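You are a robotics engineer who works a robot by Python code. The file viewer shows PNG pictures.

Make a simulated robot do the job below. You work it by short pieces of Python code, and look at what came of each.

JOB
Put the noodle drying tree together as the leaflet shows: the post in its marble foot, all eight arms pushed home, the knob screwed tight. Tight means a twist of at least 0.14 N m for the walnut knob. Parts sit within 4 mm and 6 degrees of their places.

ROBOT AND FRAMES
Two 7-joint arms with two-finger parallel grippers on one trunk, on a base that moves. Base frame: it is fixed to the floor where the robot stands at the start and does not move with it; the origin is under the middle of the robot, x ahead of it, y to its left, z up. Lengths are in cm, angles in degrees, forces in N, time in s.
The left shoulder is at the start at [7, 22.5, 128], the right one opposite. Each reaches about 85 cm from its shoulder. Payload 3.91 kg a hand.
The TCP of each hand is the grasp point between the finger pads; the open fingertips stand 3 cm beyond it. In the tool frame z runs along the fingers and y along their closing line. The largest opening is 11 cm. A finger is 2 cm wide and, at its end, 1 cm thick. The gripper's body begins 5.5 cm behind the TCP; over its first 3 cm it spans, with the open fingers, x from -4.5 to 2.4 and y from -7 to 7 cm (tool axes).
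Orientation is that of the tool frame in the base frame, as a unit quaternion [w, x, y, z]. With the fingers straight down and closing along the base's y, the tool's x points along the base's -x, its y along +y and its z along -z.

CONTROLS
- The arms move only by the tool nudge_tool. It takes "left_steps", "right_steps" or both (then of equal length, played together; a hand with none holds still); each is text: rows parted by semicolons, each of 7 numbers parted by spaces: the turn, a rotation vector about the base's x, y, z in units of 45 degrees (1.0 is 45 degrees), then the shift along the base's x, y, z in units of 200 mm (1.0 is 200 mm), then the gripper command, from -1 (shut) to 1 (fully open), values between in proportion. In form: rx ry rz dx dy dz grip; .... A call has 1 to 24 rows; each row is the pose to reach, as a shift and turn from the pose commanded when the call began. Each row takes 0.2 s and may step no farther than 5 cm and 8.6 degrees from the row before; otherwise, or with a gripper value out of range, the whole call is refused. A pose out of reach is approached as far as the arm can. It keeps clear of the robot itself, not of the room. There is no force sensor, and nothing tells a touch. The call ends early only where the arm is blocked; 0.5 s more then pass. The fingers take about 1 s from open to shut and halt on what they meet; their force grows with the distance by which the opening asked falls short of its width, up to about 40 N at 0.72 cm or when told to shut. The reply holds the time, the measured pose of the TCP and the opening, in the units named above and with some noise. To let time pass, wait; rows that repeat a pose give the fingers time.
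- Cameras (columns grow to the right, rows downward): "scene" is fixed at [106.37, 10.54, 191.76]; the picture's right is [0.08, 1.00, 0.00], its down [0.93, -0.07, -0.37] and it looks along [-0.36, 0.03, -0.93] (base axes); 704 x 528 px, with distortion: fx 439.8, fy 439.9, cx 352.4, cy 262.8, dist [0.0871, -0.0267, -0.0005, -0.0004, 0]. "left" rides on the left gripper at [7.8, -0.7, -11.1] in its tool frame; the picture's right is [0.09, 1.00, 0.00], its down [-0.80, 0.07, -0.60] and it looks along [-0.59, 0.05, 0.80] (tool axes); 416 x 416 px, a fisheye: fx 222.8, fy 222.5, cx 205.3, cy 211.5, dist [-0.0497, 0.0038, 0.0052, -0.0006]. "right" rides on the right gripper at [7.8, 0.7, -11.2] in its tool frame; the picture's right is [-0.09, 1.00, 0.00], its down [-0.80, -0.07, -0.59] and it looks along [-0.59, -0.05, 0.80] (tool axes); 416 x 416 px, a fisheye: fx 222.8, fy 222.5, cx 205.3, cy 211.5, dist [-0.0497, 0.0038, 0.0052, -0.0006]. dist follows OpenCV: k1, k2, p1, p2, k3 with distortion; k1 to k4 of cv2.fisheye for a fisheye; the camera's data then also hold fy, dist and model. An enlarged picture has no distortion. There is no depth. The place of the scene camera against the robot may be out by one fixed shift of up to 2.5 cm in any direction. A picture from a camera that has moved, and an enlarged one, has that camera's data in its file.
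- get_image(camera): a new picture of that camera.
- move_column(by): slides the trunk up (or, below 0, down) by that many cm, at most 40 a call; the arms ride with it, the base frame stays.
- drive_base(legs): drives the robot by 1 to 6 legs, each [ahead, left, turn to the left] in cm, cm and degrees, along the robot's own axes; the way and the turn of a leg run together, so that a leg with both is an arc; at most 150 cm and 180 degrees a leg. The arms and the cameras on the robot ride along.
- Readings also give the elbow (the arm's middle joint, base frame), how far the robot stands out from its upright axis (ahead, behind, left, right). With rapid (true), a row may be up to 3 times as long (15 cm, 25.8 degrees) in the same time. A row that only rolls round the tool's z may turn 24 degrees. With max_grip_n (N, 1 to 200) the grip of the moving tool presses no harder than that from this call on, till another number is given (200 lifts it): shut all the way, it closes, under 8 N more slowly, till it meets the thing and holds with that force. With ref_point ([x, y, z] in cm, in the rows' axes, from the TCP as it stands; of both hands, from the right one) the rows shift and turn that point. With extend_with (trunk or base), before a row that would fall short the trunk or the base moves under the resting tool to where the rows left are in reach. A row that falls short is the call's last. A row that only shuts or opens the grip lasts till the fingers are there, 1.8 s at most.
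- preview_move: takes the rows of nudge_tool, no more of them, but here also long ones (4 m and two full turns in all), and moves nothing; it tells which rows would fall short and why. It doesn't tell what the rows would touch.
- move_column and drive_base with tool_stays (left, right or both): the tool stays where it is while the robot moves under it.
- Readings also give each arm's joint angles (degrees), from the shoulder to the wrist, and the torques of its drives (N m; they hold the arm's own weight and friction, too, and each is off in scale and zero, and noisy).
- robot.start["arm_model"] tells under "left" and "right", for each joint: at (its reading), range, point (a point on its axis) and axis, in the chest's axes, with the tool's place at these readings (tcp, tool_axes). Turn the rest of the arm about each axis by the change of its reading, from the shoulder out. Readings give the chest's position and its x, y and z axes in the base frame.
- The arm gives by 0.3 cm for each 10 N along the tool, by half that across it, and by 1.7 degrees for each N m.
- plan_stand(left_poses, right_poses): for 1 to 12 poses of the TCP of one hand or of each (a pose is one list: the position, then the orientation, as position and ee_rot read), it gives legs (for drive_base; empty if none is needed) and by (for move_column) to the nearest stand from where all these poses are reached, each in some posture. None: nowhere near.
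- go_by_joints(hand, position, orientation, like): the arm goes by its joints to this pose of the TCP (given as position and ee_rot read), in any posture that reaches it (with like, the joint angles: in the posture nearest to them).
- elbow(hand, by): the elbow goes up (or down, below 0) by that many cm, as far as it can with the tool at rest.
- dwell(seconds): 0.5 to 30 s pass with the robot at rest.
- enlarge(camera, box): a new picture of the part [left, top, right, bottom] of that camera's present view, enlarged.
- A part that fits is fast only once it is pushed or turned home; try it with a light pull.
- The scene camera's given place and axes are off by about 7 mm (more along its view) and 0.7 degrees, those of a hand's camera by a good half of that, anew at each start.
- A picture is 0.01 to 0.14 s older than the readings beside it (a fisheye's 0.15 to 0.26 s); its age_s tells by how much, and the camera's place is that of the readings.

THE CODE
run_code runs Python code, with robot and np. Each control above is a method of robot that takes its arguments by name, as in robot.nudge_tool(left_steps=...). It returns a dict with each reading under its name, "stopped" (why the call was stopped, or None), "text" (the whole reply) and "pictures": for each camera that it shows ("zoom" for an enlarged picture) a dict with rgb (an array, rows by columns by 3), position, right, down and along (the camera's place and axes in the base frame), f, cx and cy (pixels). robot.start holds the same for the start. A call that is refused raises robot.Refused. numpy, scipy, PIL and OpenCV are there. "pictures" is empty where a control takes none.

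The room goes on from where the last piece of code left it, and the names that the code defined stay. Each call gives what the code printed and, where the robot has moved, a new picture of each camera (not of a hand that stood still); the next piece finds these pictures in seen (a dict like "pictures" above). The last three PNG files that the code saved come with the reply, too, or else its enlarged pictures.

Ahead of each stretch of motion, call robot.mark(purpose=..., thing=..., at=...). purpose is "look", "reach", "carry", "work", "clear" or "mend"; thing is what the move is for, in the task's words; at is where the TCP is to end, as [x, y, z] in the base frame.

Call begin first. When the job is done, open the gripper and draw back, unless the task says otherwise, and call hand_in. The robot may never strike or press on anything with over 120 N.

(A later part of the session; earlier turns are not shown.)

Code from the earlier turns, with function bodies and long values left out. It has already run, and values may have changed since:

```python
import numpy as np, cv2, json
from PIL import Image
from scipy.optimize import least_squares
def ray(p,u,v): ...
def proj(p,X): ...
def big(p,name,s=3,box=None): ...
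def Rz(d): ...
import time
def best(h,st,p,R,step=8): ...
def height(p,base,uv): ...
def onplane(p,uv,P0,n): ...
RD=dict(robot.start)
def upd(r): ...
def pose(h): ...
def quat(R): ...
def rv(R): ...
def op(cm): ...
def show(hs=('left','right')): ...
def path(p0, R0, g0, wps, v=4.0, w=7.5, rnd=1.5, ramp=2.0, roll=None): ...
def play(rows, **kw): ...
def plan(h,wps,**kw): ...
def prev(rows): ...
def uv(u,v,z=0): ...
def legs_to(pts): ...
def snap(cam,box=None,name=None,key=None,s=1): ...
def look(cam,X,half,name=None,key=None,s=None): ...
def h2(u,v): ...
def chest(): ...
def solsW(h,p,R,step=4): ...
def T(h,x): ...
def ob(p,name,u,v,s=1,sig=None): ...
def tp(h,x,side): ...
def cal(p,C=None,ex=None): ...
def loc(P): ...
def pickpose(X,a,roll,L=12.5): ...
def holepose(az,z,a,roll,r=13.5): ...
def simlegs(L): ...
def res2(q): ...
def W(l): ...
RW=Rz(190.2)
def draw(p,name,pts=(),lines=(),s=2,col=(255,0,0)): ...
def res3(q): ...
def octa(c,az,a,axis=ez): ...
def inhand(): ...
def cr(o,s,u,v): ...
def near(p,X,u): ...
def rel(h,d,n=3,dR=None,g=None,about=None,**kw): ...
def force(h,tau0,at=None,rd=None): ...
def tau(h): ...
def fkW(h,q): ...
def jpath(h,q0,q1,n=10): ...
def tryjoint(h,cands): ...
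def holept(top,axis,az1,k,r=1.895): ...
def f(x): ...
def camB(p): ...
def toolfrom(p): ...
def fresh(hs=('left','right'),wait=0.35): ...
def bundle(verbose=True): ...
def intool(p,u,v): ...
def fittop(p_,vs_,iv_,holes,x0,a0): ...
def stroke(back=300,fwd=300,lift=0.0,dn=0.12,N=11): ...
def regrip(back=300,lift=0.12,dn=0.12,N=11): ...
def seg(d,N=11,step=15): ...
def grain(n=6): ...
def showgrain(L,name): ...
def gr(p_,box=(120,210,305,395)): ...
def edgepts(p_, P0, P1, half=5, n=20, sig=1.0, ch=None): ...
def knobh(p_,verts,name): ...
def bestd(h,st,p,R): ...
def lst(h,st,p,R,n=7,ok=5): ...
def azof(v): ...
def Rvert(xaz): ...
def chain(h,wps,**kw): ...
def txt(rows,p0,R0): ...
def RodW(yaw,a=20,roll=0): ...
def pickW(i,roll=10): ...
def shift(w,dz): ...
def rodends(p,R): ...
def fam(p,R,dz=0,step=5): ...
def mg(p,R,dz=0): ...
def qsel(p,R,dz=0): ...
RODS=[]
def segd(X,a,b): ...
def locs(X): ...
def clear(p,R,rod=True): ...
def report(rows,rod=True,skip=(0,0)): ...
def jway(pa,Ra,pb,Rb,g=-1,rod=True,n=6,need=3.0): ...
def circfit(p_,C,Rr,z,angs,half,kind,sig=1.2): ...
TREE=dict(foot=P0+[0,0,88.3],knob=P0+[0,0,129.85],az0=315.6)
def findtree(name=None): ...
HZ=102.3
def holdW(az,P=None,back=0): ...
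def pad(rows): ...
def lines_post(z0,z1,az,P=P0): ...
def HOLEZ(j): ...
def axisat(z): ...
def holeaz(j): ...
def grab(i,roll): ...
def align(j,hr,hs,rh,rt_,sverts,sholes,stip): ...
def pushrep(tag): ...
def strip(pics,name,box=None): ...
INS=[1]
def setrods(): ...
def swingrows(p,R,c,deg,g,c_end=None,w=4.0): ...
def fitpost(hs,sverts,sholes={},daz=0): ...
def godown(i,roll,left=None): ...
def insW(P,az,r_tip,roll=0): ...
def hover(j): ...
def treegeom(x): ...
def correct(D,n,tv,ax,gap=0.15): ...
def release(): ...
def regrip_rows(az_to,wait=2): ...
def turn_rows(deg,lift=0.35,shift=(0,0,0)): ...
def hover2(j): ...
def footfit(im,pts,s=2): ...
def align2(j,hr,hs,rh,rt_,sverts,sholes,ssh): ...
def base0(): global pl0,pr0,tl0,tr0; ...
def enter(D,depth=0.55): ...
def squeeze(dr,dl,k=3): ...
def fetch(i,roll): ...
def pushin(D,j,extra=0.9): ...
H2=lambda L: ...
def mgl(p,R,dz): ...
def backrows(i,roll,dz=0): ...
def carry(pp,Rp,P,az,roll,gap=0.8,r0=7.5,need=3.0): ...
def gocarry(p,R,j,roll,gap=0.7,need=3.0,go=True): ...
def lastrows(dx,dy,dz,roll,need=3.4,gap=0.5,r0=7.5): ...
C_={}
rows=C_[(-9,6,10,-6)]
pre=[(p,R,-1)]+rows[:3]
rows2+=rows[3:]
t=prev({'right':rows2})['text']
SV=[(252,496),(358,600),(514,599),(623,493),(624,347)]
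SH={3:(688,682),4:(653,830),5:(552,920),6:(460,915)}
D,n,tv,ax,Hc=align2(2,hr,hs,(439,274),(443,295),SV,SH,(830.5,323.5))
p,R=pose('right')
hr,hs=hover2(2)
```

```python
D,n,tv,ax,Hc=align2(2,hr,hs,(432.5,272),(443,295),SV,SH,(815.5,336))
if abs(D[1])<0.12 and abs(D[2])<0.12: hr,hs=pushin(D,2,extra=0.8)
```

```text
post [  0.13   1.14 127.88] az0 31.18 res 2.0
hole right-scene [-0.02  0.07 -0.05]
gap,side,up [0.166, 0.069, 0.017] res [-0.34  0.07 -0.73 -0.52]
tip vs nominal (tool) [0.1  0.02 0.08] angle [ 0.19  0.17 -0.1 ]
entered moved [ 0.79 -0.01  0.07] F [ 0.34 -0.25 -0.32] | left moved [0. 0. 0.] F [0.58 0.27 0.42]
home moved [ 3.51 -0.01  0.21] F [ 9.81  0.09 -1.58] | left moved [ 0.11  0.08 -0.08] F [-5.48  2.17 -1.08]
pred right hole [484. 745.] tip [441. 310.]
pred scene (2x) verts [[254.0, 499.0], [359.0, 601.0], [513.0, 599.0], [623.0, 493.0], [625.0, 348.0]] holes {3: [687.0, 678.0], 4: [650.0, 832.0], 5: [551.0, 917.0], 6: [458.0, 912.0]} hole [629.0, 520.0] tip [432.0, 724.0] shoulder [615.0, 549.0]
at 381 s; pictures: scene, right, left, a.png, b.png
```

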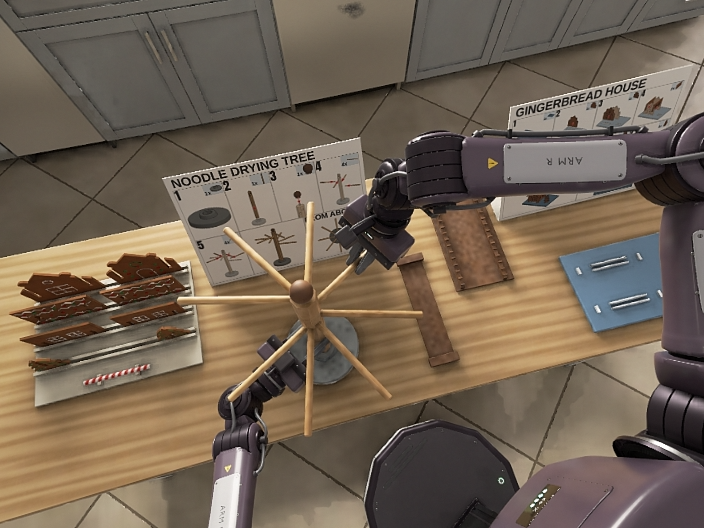

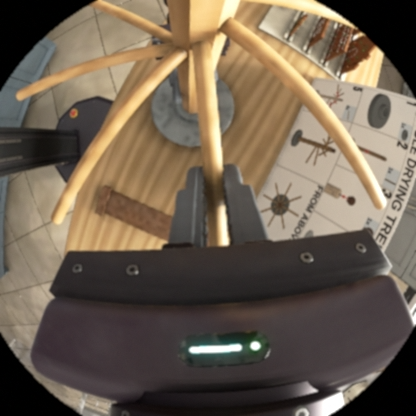

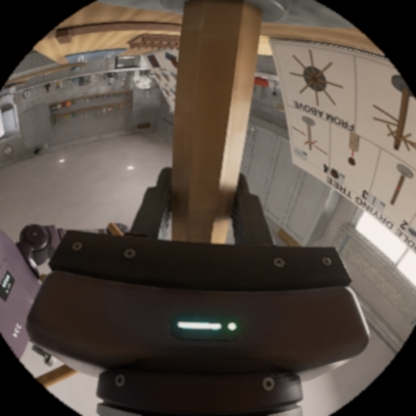

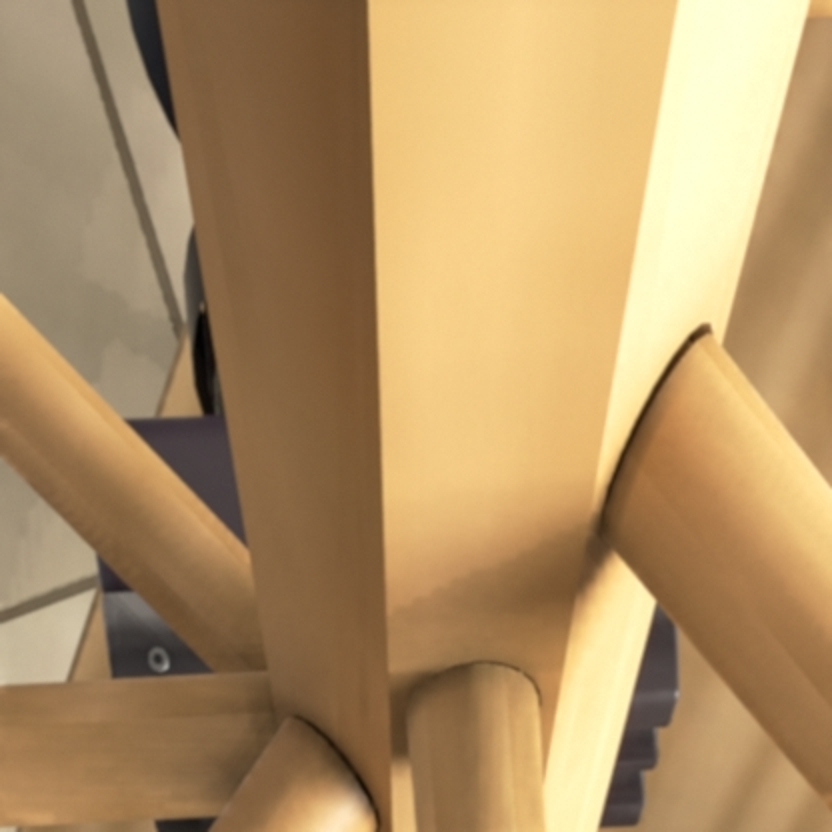

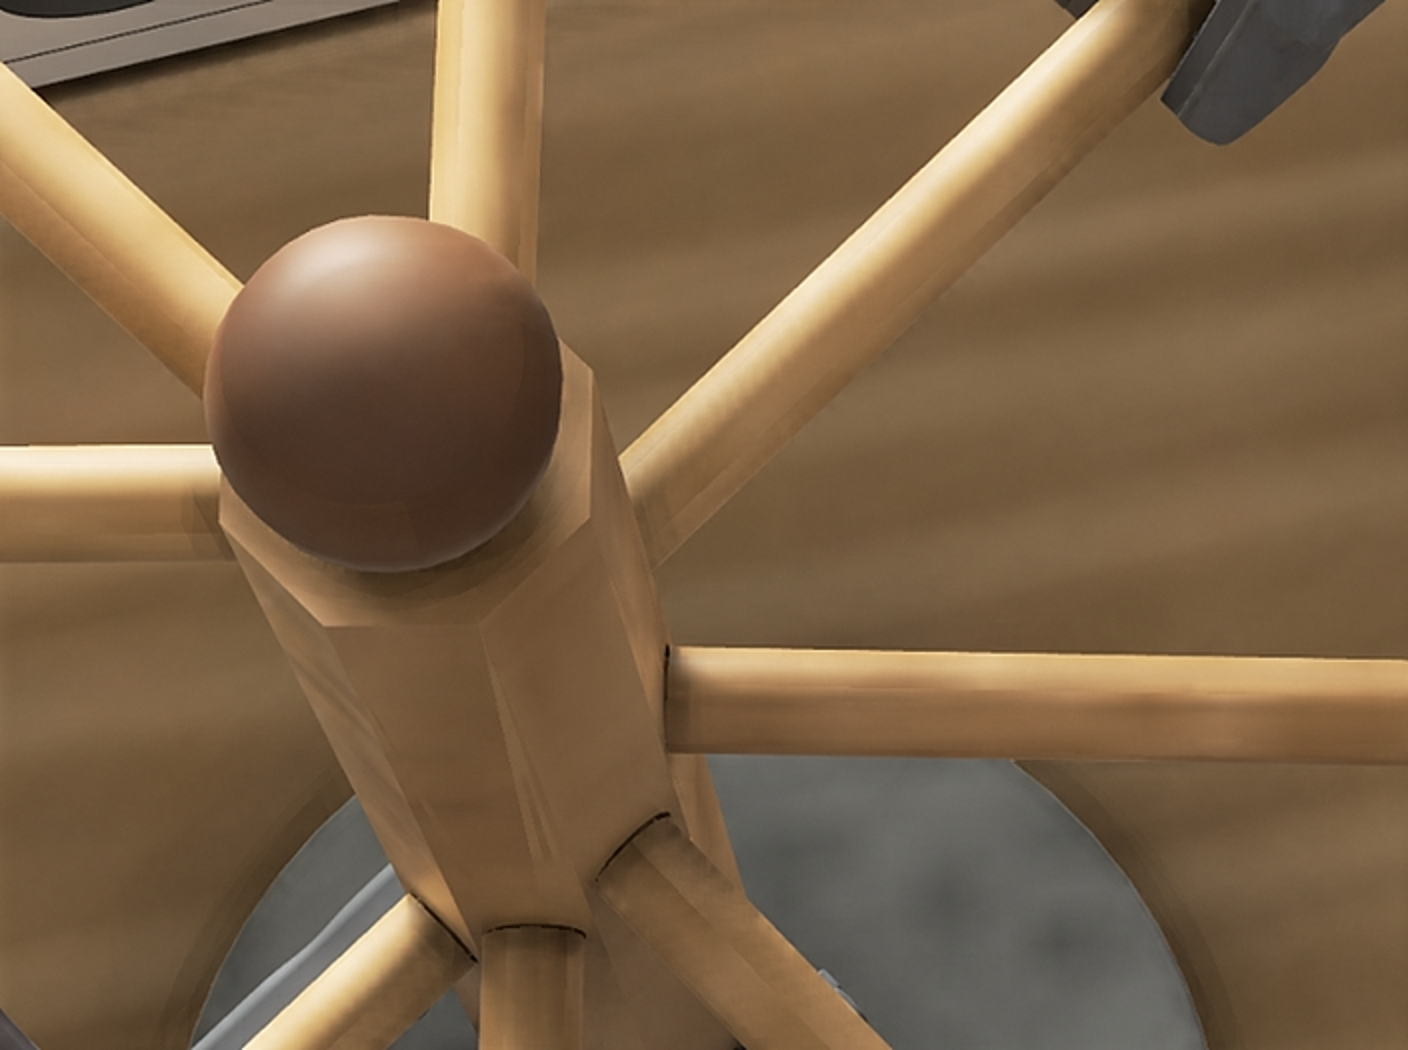

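```python
release(); INS.append(2); setrods()
hr=snap('right',[168,20,240,92]); big(hr,'a.png',1)
ft=TREE['foot'].copy(); a,b=findtree(); TREE['foot']=ft
fresh(); p,R=pose('right'); pe=p+RW@np.array([1,-15,8.0]); print(loc(p),loc(pe),mg(pe,R))
rr=plan('right',[(p+[0,0,3]+n*1.0,R,op(2.5)),(pe,R,op(5))],v=2.5); print(report(rr,False))
ll=regrip_rows(TREE['az0']+180); ll=[(pose('left')[0],pose('left')[1],-1)]*1+ll
rows=pad({'right':rr,'left':ll}); t=prev(rows)['text']
if 'every row' in t:
    robot.mark(purpose='reach',thing='post',at=ll[-1][0].tolist()); play(rows); time.sleep(.3)
    print(RD['left_opening'],RD['left_position'],RD['right_position'],RD['left_joint angles'],RD['right_joint angles'])
    a,b=findtree('c.png')
else: print(t)
```

```text
foot [ 0.16  1.15 88.  ] 2.44 knob [  0.07   1.12 129.85] 1.21
[  6.21  -9.97 125.11] [  7.21 -24.97 133.11] 4
{'post': 7.4, 'rods': 1.7, 'N': 27.3, 'G': 38.7, 'rack': 32.8}
every row is in reach
3.81 [88.02, 6.16, 102.25] [75.46, 30.12, 133.12] [23.7, 8.2, -82.8, 79.0, 76.0, -21.3, 20.2] [148.5, 56.6, -126.6, 98.0, -83.5, 44.2, -142.4]
foot [ 0.18  1.17 88.  ] 1.64 knob [  0.16   0.96 129.85] 0.81
at 390 s; pictures: scene, right, left, a.png, c.png
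```

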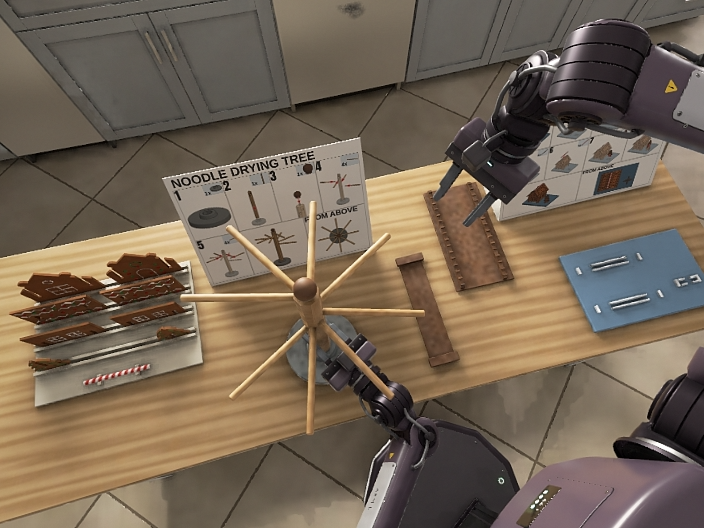

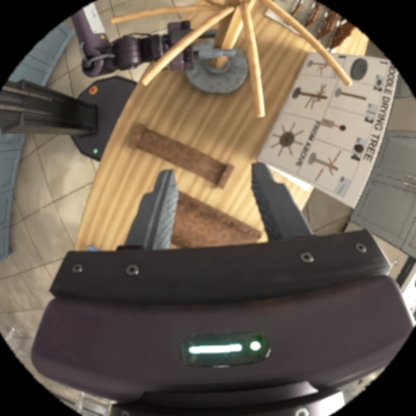

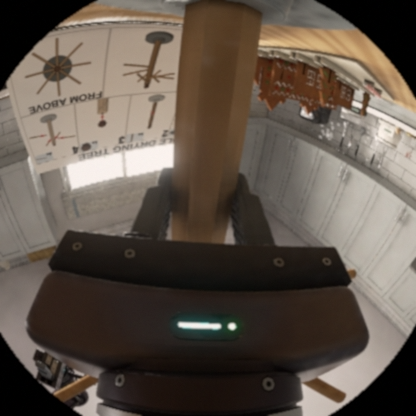

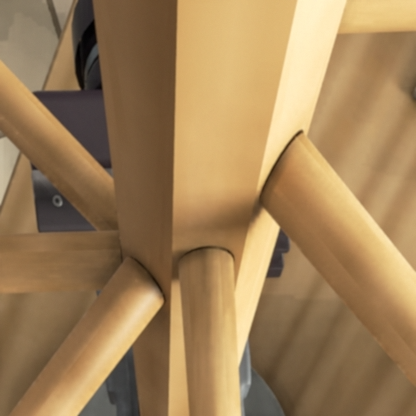

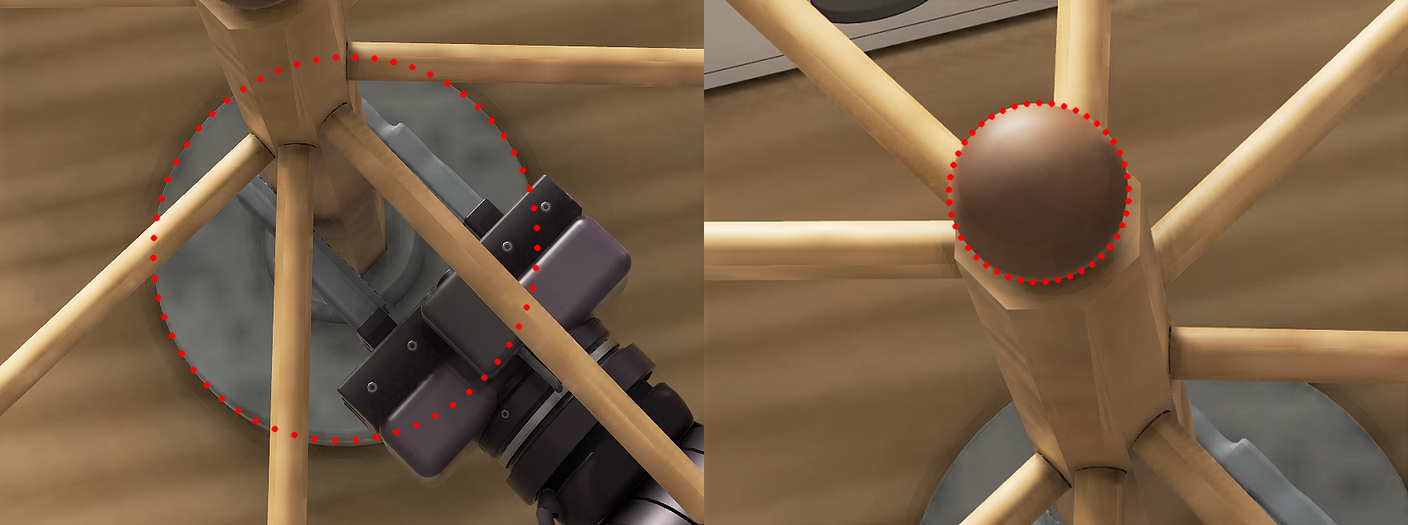

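```python
TREE['foot']=TREE['foot']+RW@np.array([0.04,0,0])
fresh(); ll=turn_rows(-79.5,shift=RW@np.array([-0.1,-0.4,0])); t=prev({'left':ll})['text']
p,R=pose('right'); RODS[:]=[(a,125.8) for a in range(0,360,5)]; print(clear(p,R,False)); setrods()
if 'every row' in t:
    robot.mark(purpose='work',thing='post',at=ll[-1][0].tolist()); play({'left':ll+ll[-1:]}); time.sleep(.5); fresh()
    print(RD['left_opening'],RD['left_position'],azof(-pose('left')[1][:,2]))
    a,b=findtree(); big(b,'b.png',2)
    sk=look('scene',TREE['foot']+[0,0,2.4],22); big(sk,'a.png',2)
    big(snap('left',[150,0,290,140]),'c.png',2)
```

```text
every row is in reach
{'post': np.float64(21.22129712343796), 'rods': np.float64(5.496779292569388), 'N': np.float64(30.631527466335708), 'G': np.float64(38.616570901113924), 'rack': np.float64(40.182633684455624)}
3.81 [87.937, 4.899, 102.252] 132.5566403835362
foot [ 0.28  0.9  88.  ] 2.44 knob [  0.21   0.89 129.85] 0.81
at 394 s; pictures: scene, left, b.png, a.png, c.png
```

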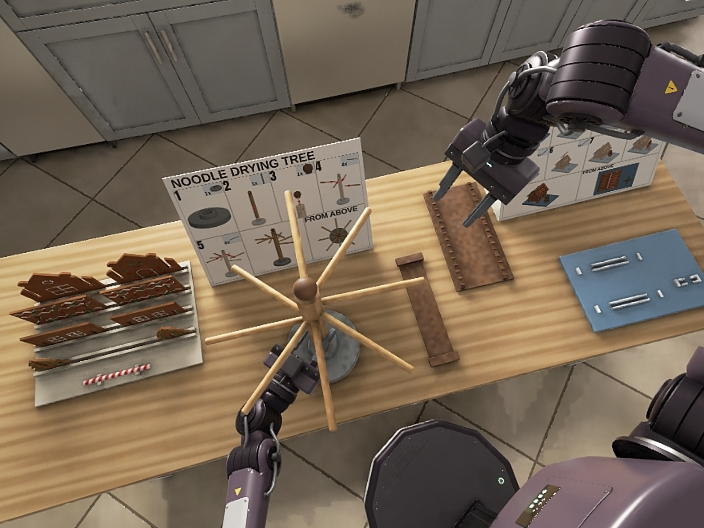

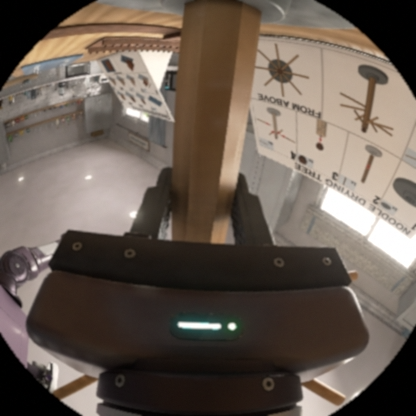

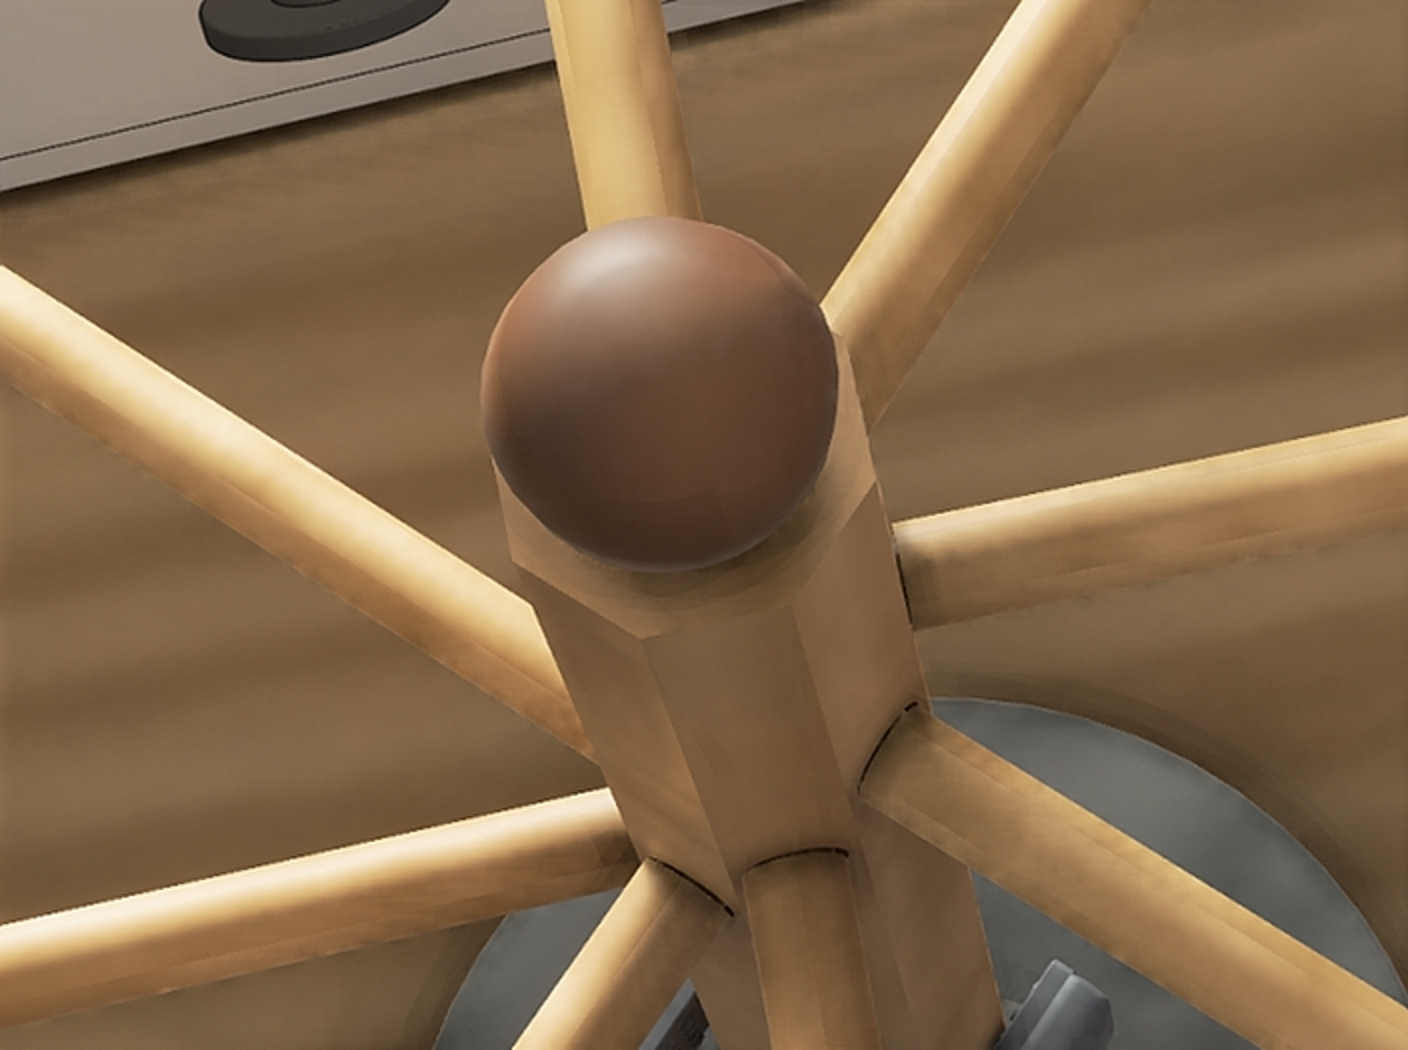

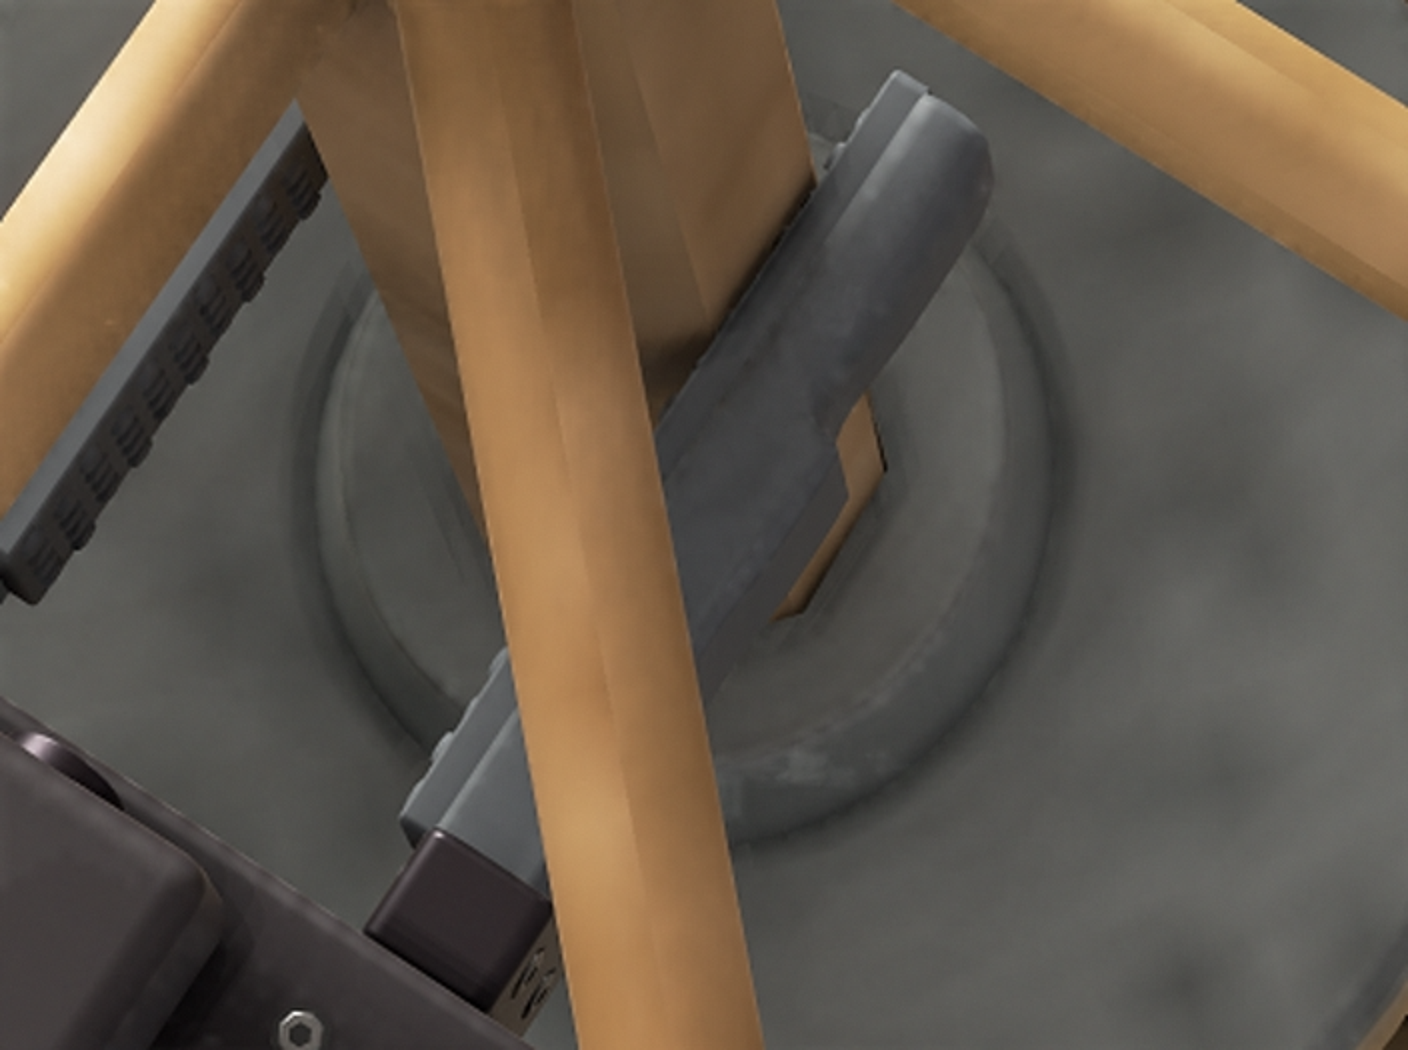

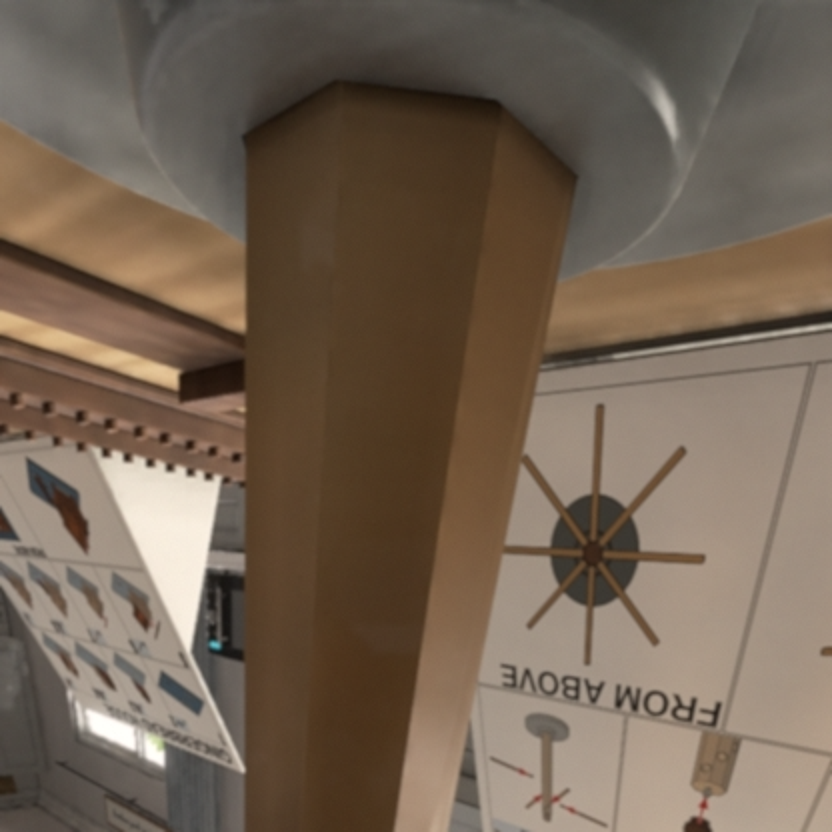

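```python
footfit(b,[(932,698),(1050,710),(1200,772),(1310,862),(1400,990),(508,913),(470,965),(440,1035)])
fitpost(b,H2([(513,560),(639,638),(792,603),(876,479),(844,338)]),dict(zip((1,2,3,4),H2([(905,576),(890,749),(797,864),(692,886)]))),-78); setrods()
z=snap('left',[170,0,280,50]); big(z,'c.png',2); c=cal(z); print(np.asarray(z['rgb']).shape)
for j in range(-1,7):
    A=np.radians(190.2+holeaz(j)); T=axisat(HOLEZ(j))+19.3*np.array([np.cos(A),np.sin(A),0]); im=look('scene',T,16)
    ap=[T+0.6*np.array([-np.sin(A),np.cos(A),0])*s for s in(-1,1)]
    draw(im,'t%d.png'%(j+1),[T],[(ap[0],ap[1]),(T,T-2*np.array([np.cos(A),np.sin(A),0]))],s=1)
I=[np.array(Image.open('t%d.png'%k).resize((440,330))) for k in range(8)]
import os
for k in range(8): os.remove('t%d.png'%k)
Image.fromarray(np.vstack([np.hstack(I[:4]),np.hstack(I[4:])])).save('a.png')
```

```text
foot [ 0.28  0.96 88.  ] [ 0.03  0.04 -0.01 -0.05 -0.02 -0.01  0.02 -0.06]
post [  0.26   0.88 127.88] az0 -46.43 res 2.7 tilt 0.12 holes [314, 269, 224, 179, 134, 89, 44, 359]
(416, 416, 3)
at 394 s; pictures: c.png, a.png
```

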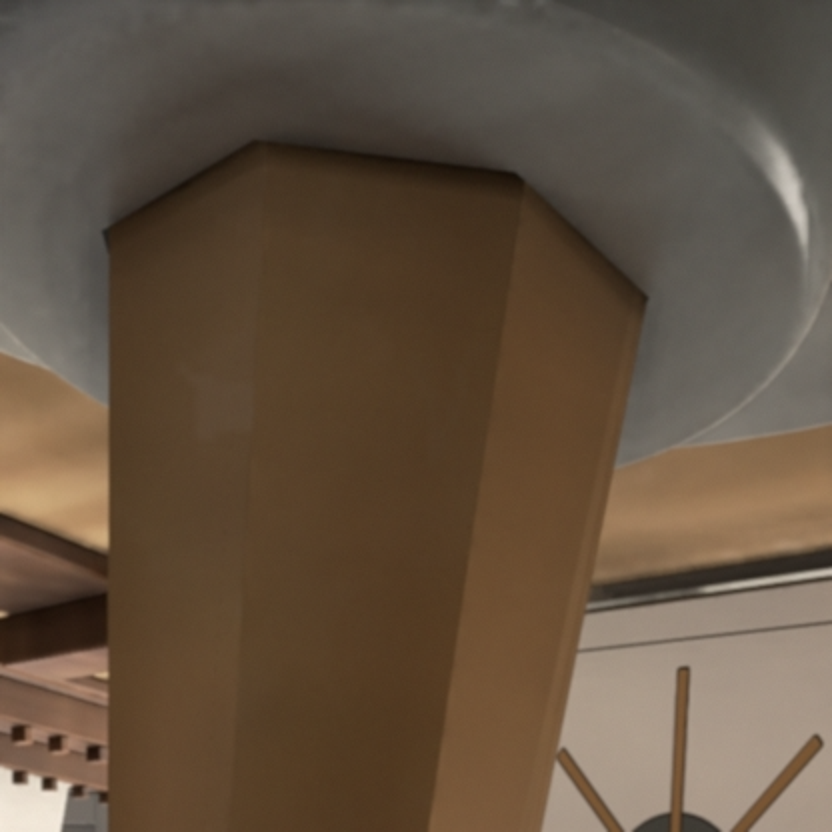

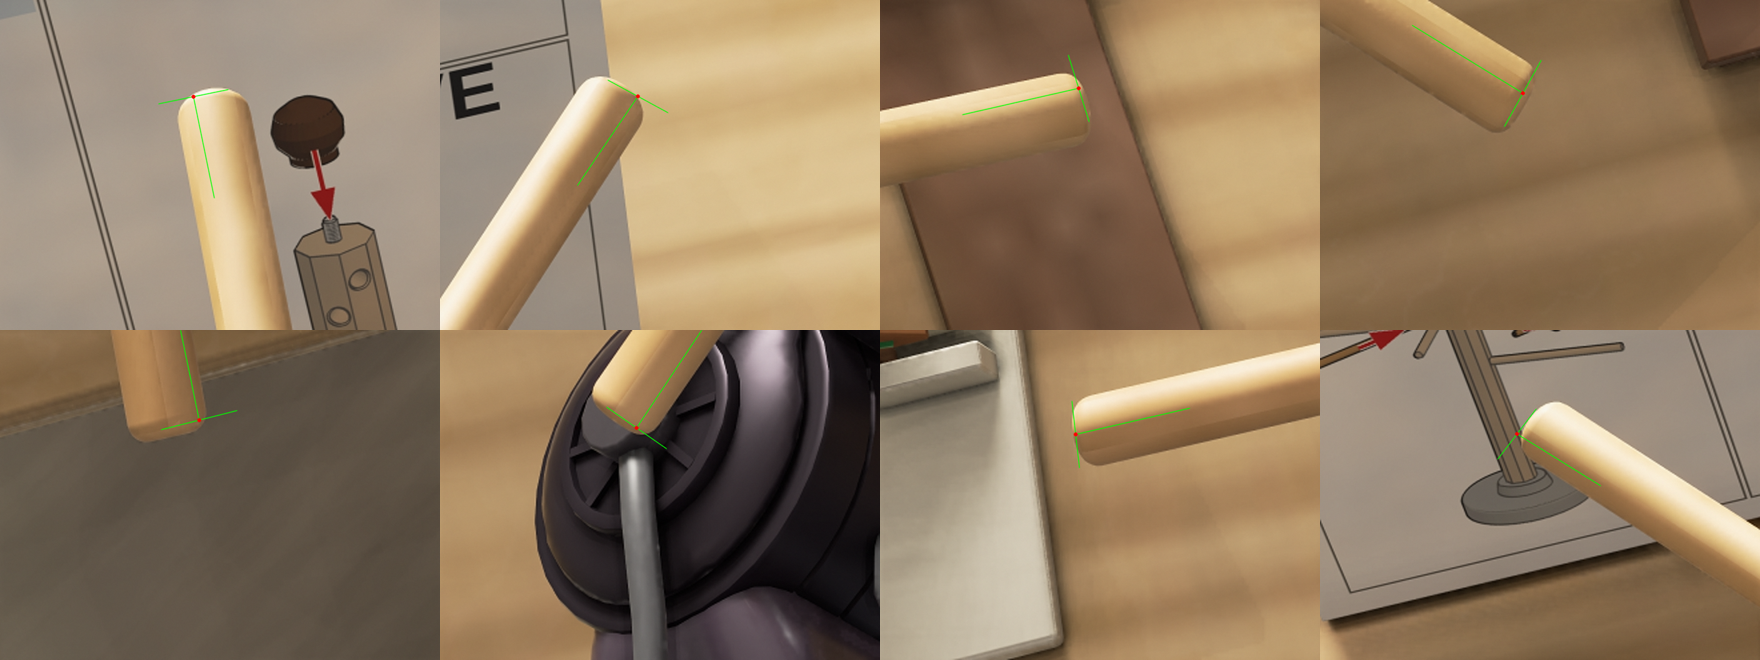

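```python
X=[]
for u in [(104,231),(256,141),(519,173),(648,297)]:
    o,d=ray(c,*h2(*u)); X.append(o+d*(90.39-o[2])/d[2])
X=np.array(X); print([ (round(np.linalg.norm(b_-a_),2),round((azof(b_-a_)+22.5)%45-22.5,1)) for a_,b_ in zip(X[:-1],X[1:])], round((azof(X[3]-X[0])+22.5)%45-22.5,1), 'post',(TREE['az0']+22.5)%45-22.5)
ims=[];TT={}
for j in range(-1,7):
    A=np.radians(190.2+holeaz(j)); e=np.array([np.cos(A),np.sin(A),0]); T=axisat(HOLEZ(j))+19.3*e
    try:
        im=look('right',T,30); draw(im,'t.png',[T],[(T-[0,0,.6],T+[0,0,.6]),(T,T-2*e)],s=1); ims.append(np.array(Image.open('t.png'))); TT[j]=im
    except Exception as ex: print(j,'not seen',str(ex)[:60]); ims.append(np.zeros((416,416,3),np.uint8))
os.remove('t.png'); Image.fromarray(np.vstack([np.hstack(ims[:4]),np.hstack(ims[4:])])).save('a.png')
```

```text
[(np.float64(1.67), np.float64(0.2)), (np.float64(1.7), np.float64(0.8)), (np.float64(1.64), np.float64(0.3))] 0.7 post -1.434725674915967
at 394 s; pictures: a.png
```

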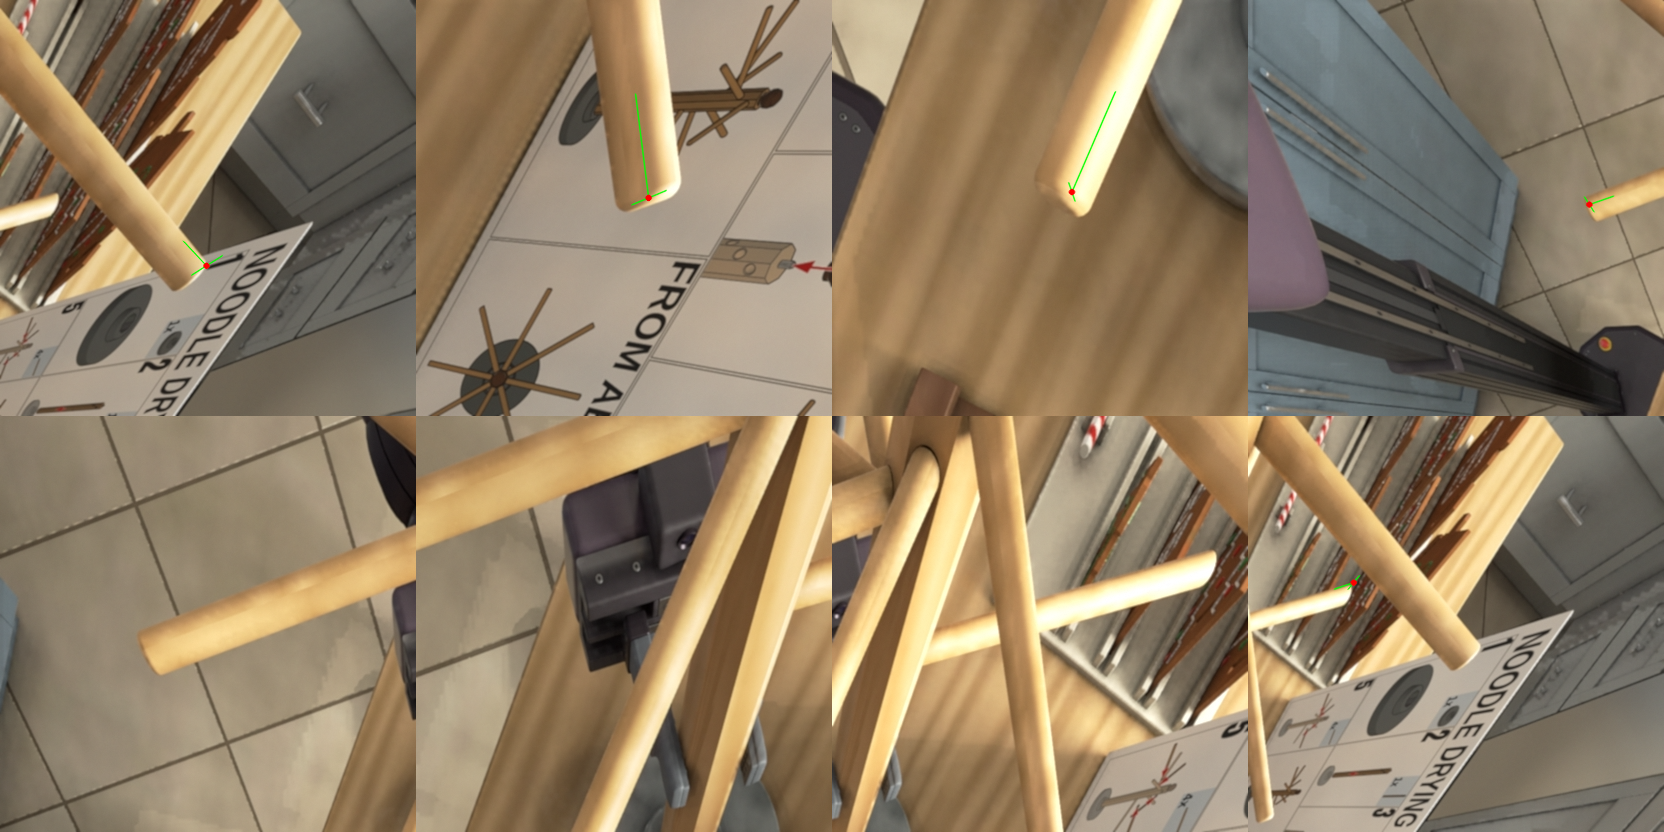

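```python
SP={-1:(213,97),0:(174,94),1:(204,108),2:(197,98),6:(217,89)}; RP={-1:(190,273),0:(234,197),1:(230,199),2:(342,210),6:(99,180)}
for j in SP:
    A=np.radians(190.2+holeaz(j)); e=np.array([np.cos(A),np.sin(A),0]); T=axisat(HOLEZ(j))+19.3*e; cs=cal(look('scene',T,16)); cr2=cal(TT[j])
    s=least_squares(lambda X:np.r_[(proj(cs,X)-np.array(SP[j])*1.6)/4,(proj(cr2,X)-RP[j])/2],T); d=s.x-T
    print(j,'radial, ccw, up',np.round([d@e,d@np.cross([0,0,1],e),d[2]],2),'res',np.round(s.fun,1))
```

```text
-1 radial, ccw, up [ 0.03 -0.31 -0.3 ] res [0.1 1.1 2.3 1.8]
0 radial, ccw, up [ 0.02  0.44 -0.53] res [0.5 1.5 1.4 0.6]
1 radial, ccw, up [ 0.11 -0.22 -0.5 ] res [ 0.1  0.   0.1 -0. ]
2 radial, ccw, up [-0.01 -0.04 -0.44] res [ 0.3  0.1  1.1 -0.6]
6 radial, ccw, up [ 0.16 -0.55 -0.7 ] res [0.1 0.2 0.7 0.3]
at 394 s; pictures: 904_zoom.png, 906_zoom.png, 908_zoom.png
```

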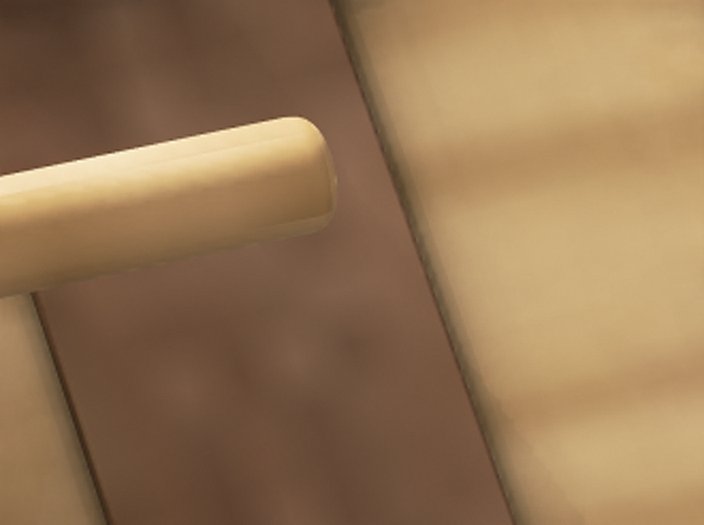

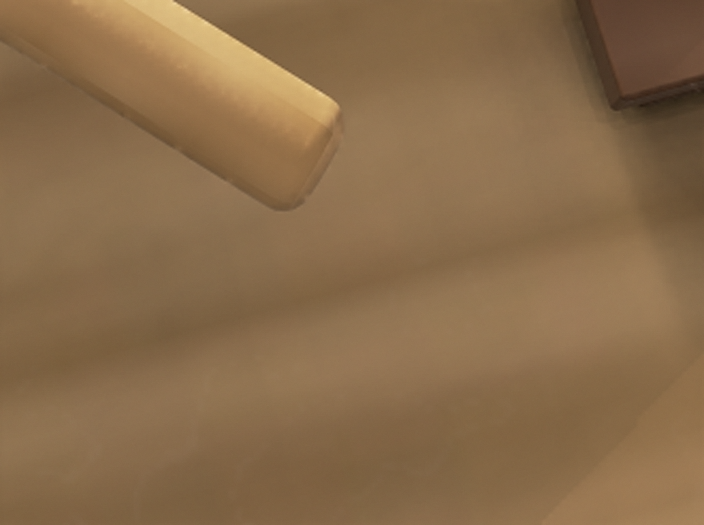

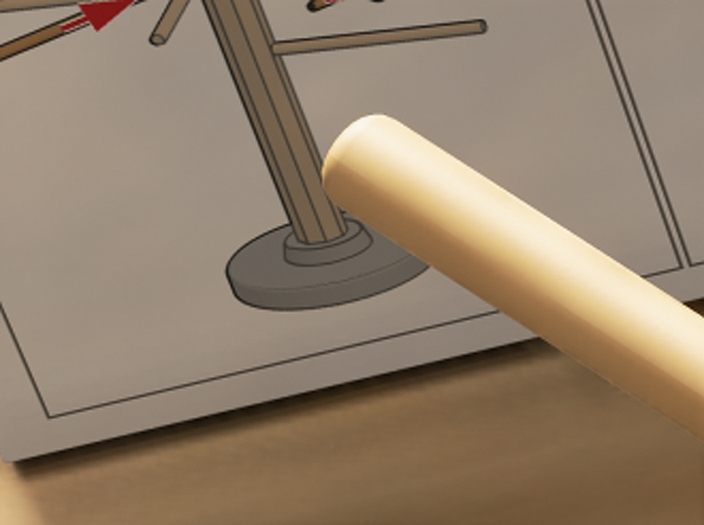

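```python
ims=[];TL={}
for j in (6,5,3):
    A=np.radians(190.2+holeaz(j)); e=np.array([np.cos(A),np.sin(A),0]); T=axisat(HOLEZ(j))+19.3*e
    try:
        im=look('left',T,36); draw(im,'t.png',[T],[(T-[0,0,.6],T+[0,0,.6]),(T,T-2*e)],s=1); ims.append(np.array(Image.open('t.png'))); TL[j]=im
    except Exception as ex: print(j,'not seen',str(ex)[:60]); ims.append(np.zeros((416,416,3),np.uint8))
for j,box in ((6,None),(5,None),(3,None)):
    A=np.radians(190.2+holeaz(j)); e=np.array([np.cos(A),np.sin(A),0]); T=axisat(HOLEZ(j))+19.3*e
    im=look('right',T,14); draw(im,'t.png',[T],[(T-[0,0,.6],T+[0,0,.6]),(T,T-2*e)],s=1); ims.append(np.array(Image.open('t.png'))); TT[j]=im
os.remove('t.png'); Image.fromarray(np.vstack([np.hstack(ims[:3]),np.hstack(ims[3:])])).save('a.png')
```

```text
at 394 s; pictures: a.png
```

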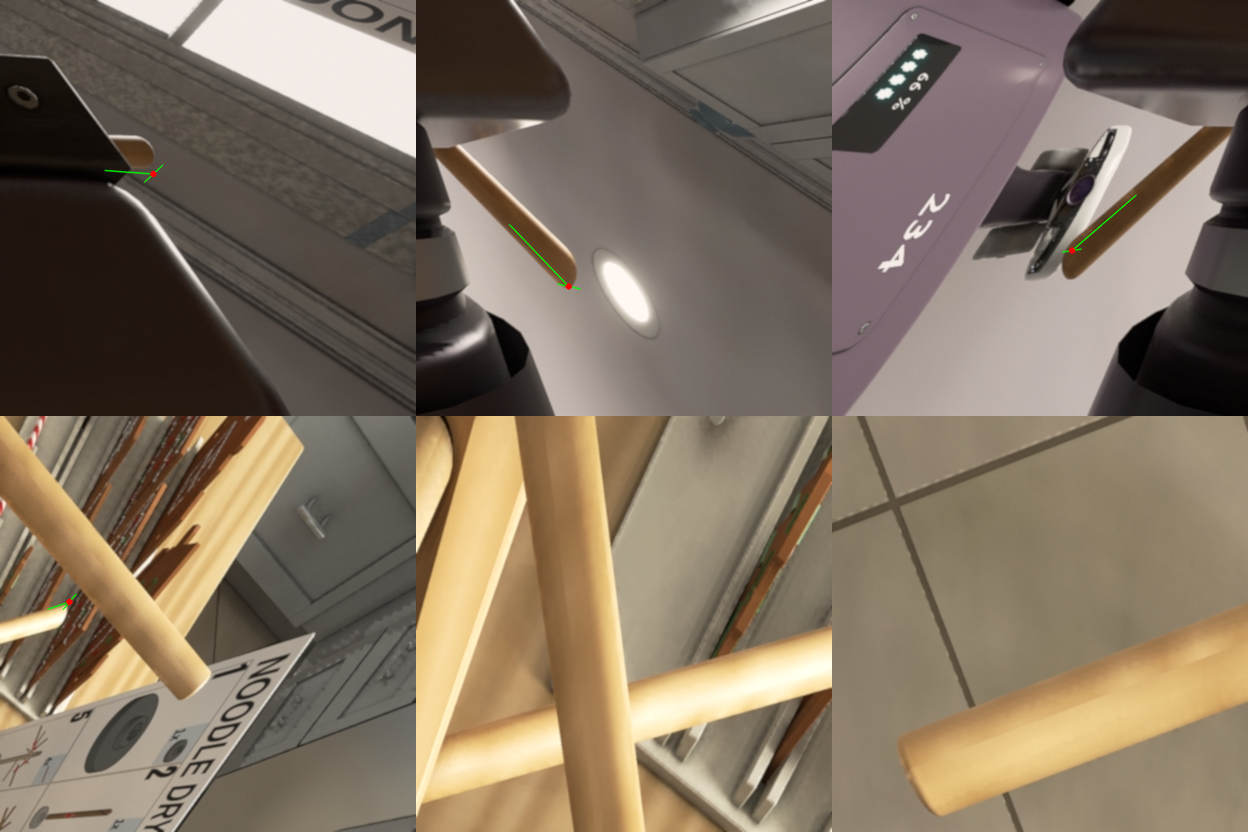

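```python
SP.update({3:(166,98),5:(197,102),4:(182,88)}); LP={6:(147,152),5:(152,274),3:(242,266)}; RP2={6:(61,199)}
for j in LP:
    A=np.radians(190.2+holeaz(j)); e=np.array([np.cos(A),np.sin(A),0]); T=axisat(HOLEZ(j))+19.3*e; cs=cal(look('scene',T,16)); cl=cal(TL[j])
    def f(X):
        r=list((proj(cs,X)-np.array(SP[j])*1.6)/5)+list((proj(cl,X)-LP[j])/4)
        if j in RP2: r+=list((proj(cal(TT[j]),X)-RP2[j])/3)
        return r
    s=least_squares(f,T); d=s.x-T
    print(j,'radial, ccw, up',np.round([d@e,d@np.cross([0,0,1],e),d[2]],2),'res',np.round(s.fun,1))
big(look('scene',TREE['knob']-[0,0,8],190),'a.png',2)
```

```text
6 radial, ccw, up [ 0.01 -0.54 -0.45] res [ 0.8  0.   0.9  0.7  1.2 -0. ]
5 radial, ccw, up [-0.06 -0.07 -0.03] res [ 0.5 -1.  -0.3  1.9]
3 radial, ccw, up [ 0.01 -0.51  0.19] res [ 0. -0.  0.  0.]
at 394 s; pictures: a.png
```

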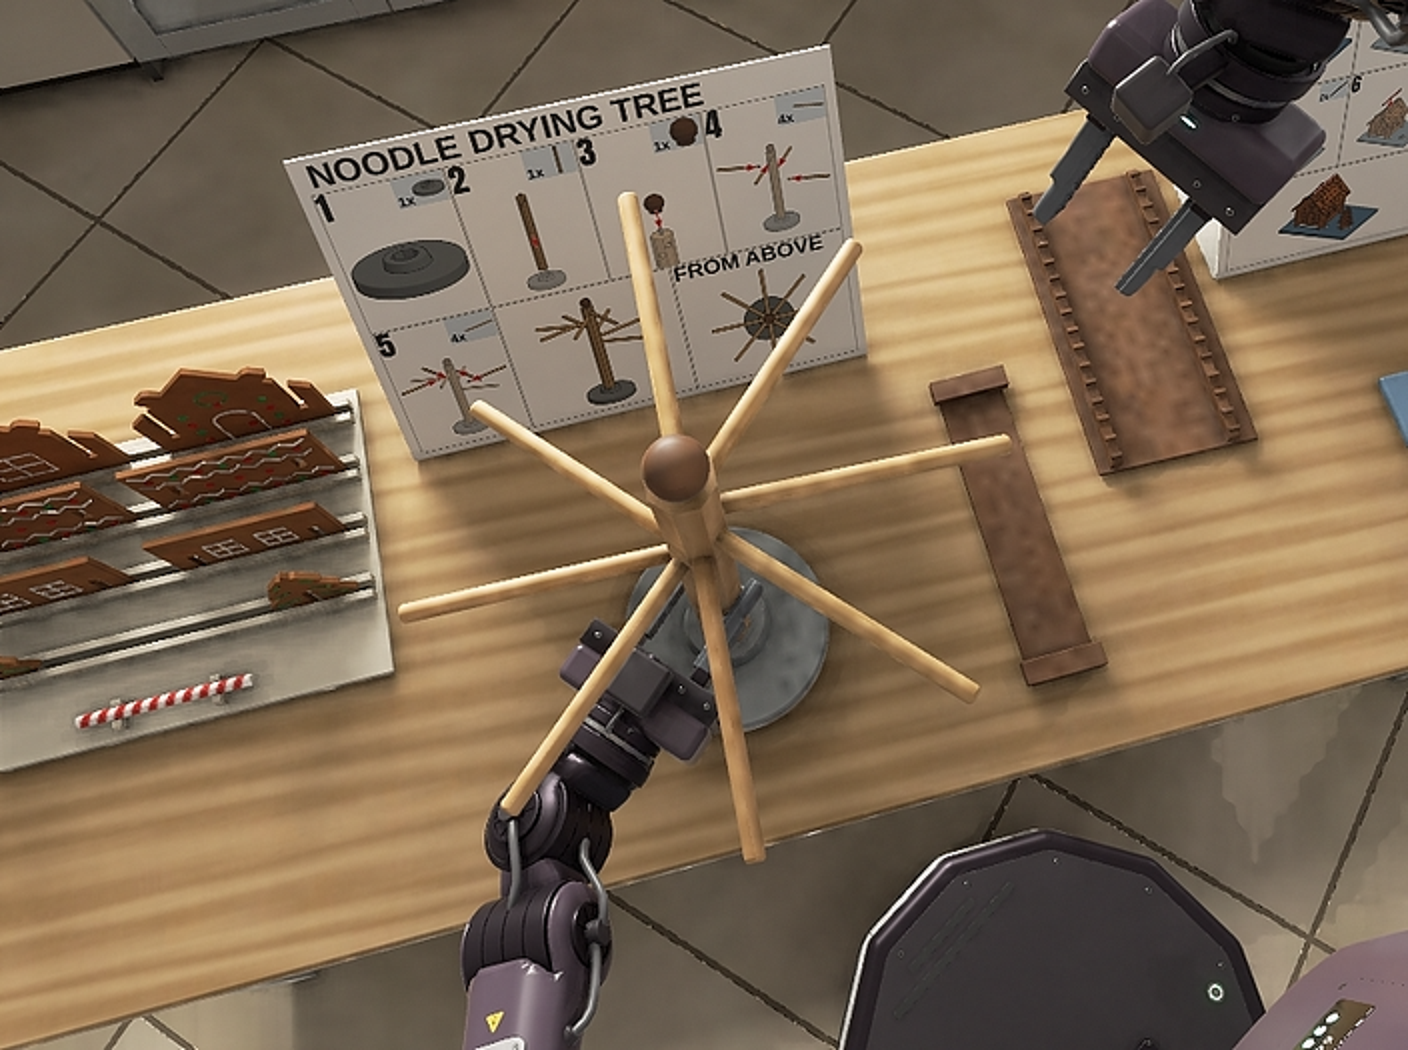

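```python
fresh(); p,R=pose('left'); tl0=tau('left'); c0=axisat(HZ)
rows=[(c0+Rz(2.4*t)@(p-c0)+[0,0,dz],Rz(2.4*t)@R,-1) for t,dz in((0.4,0),(0.8,-0.05),(1,-0.2),(1,-0.35),(1,-0.35))]
robot.mark(purpose='work',thing='post',at=rows[-1][0].tolist()); play({'left':rows}); time.sleep(.5)
print('force',force('left',tl0),RD['left_position'],azof(-pose('left')[1][:,2]))
ft=TREE['foot'].copy(); a,b=findtree(); TREE['foot']=ft; big(b,'b.png',2); z=snap('left',[170,0,280,50]); big(z,'c.png',2); c=cal(z)
```

```text
force [-1.06  0.76 -6.03] [87.92, 4.85, 102.13] 133.90354992031232
foot [ 0.29  0.89 88.  ] 2.55 knob [  0.09   0.75 129.85] 1.35
at 396 s; pictures: scene, left, b.png, c.png
```

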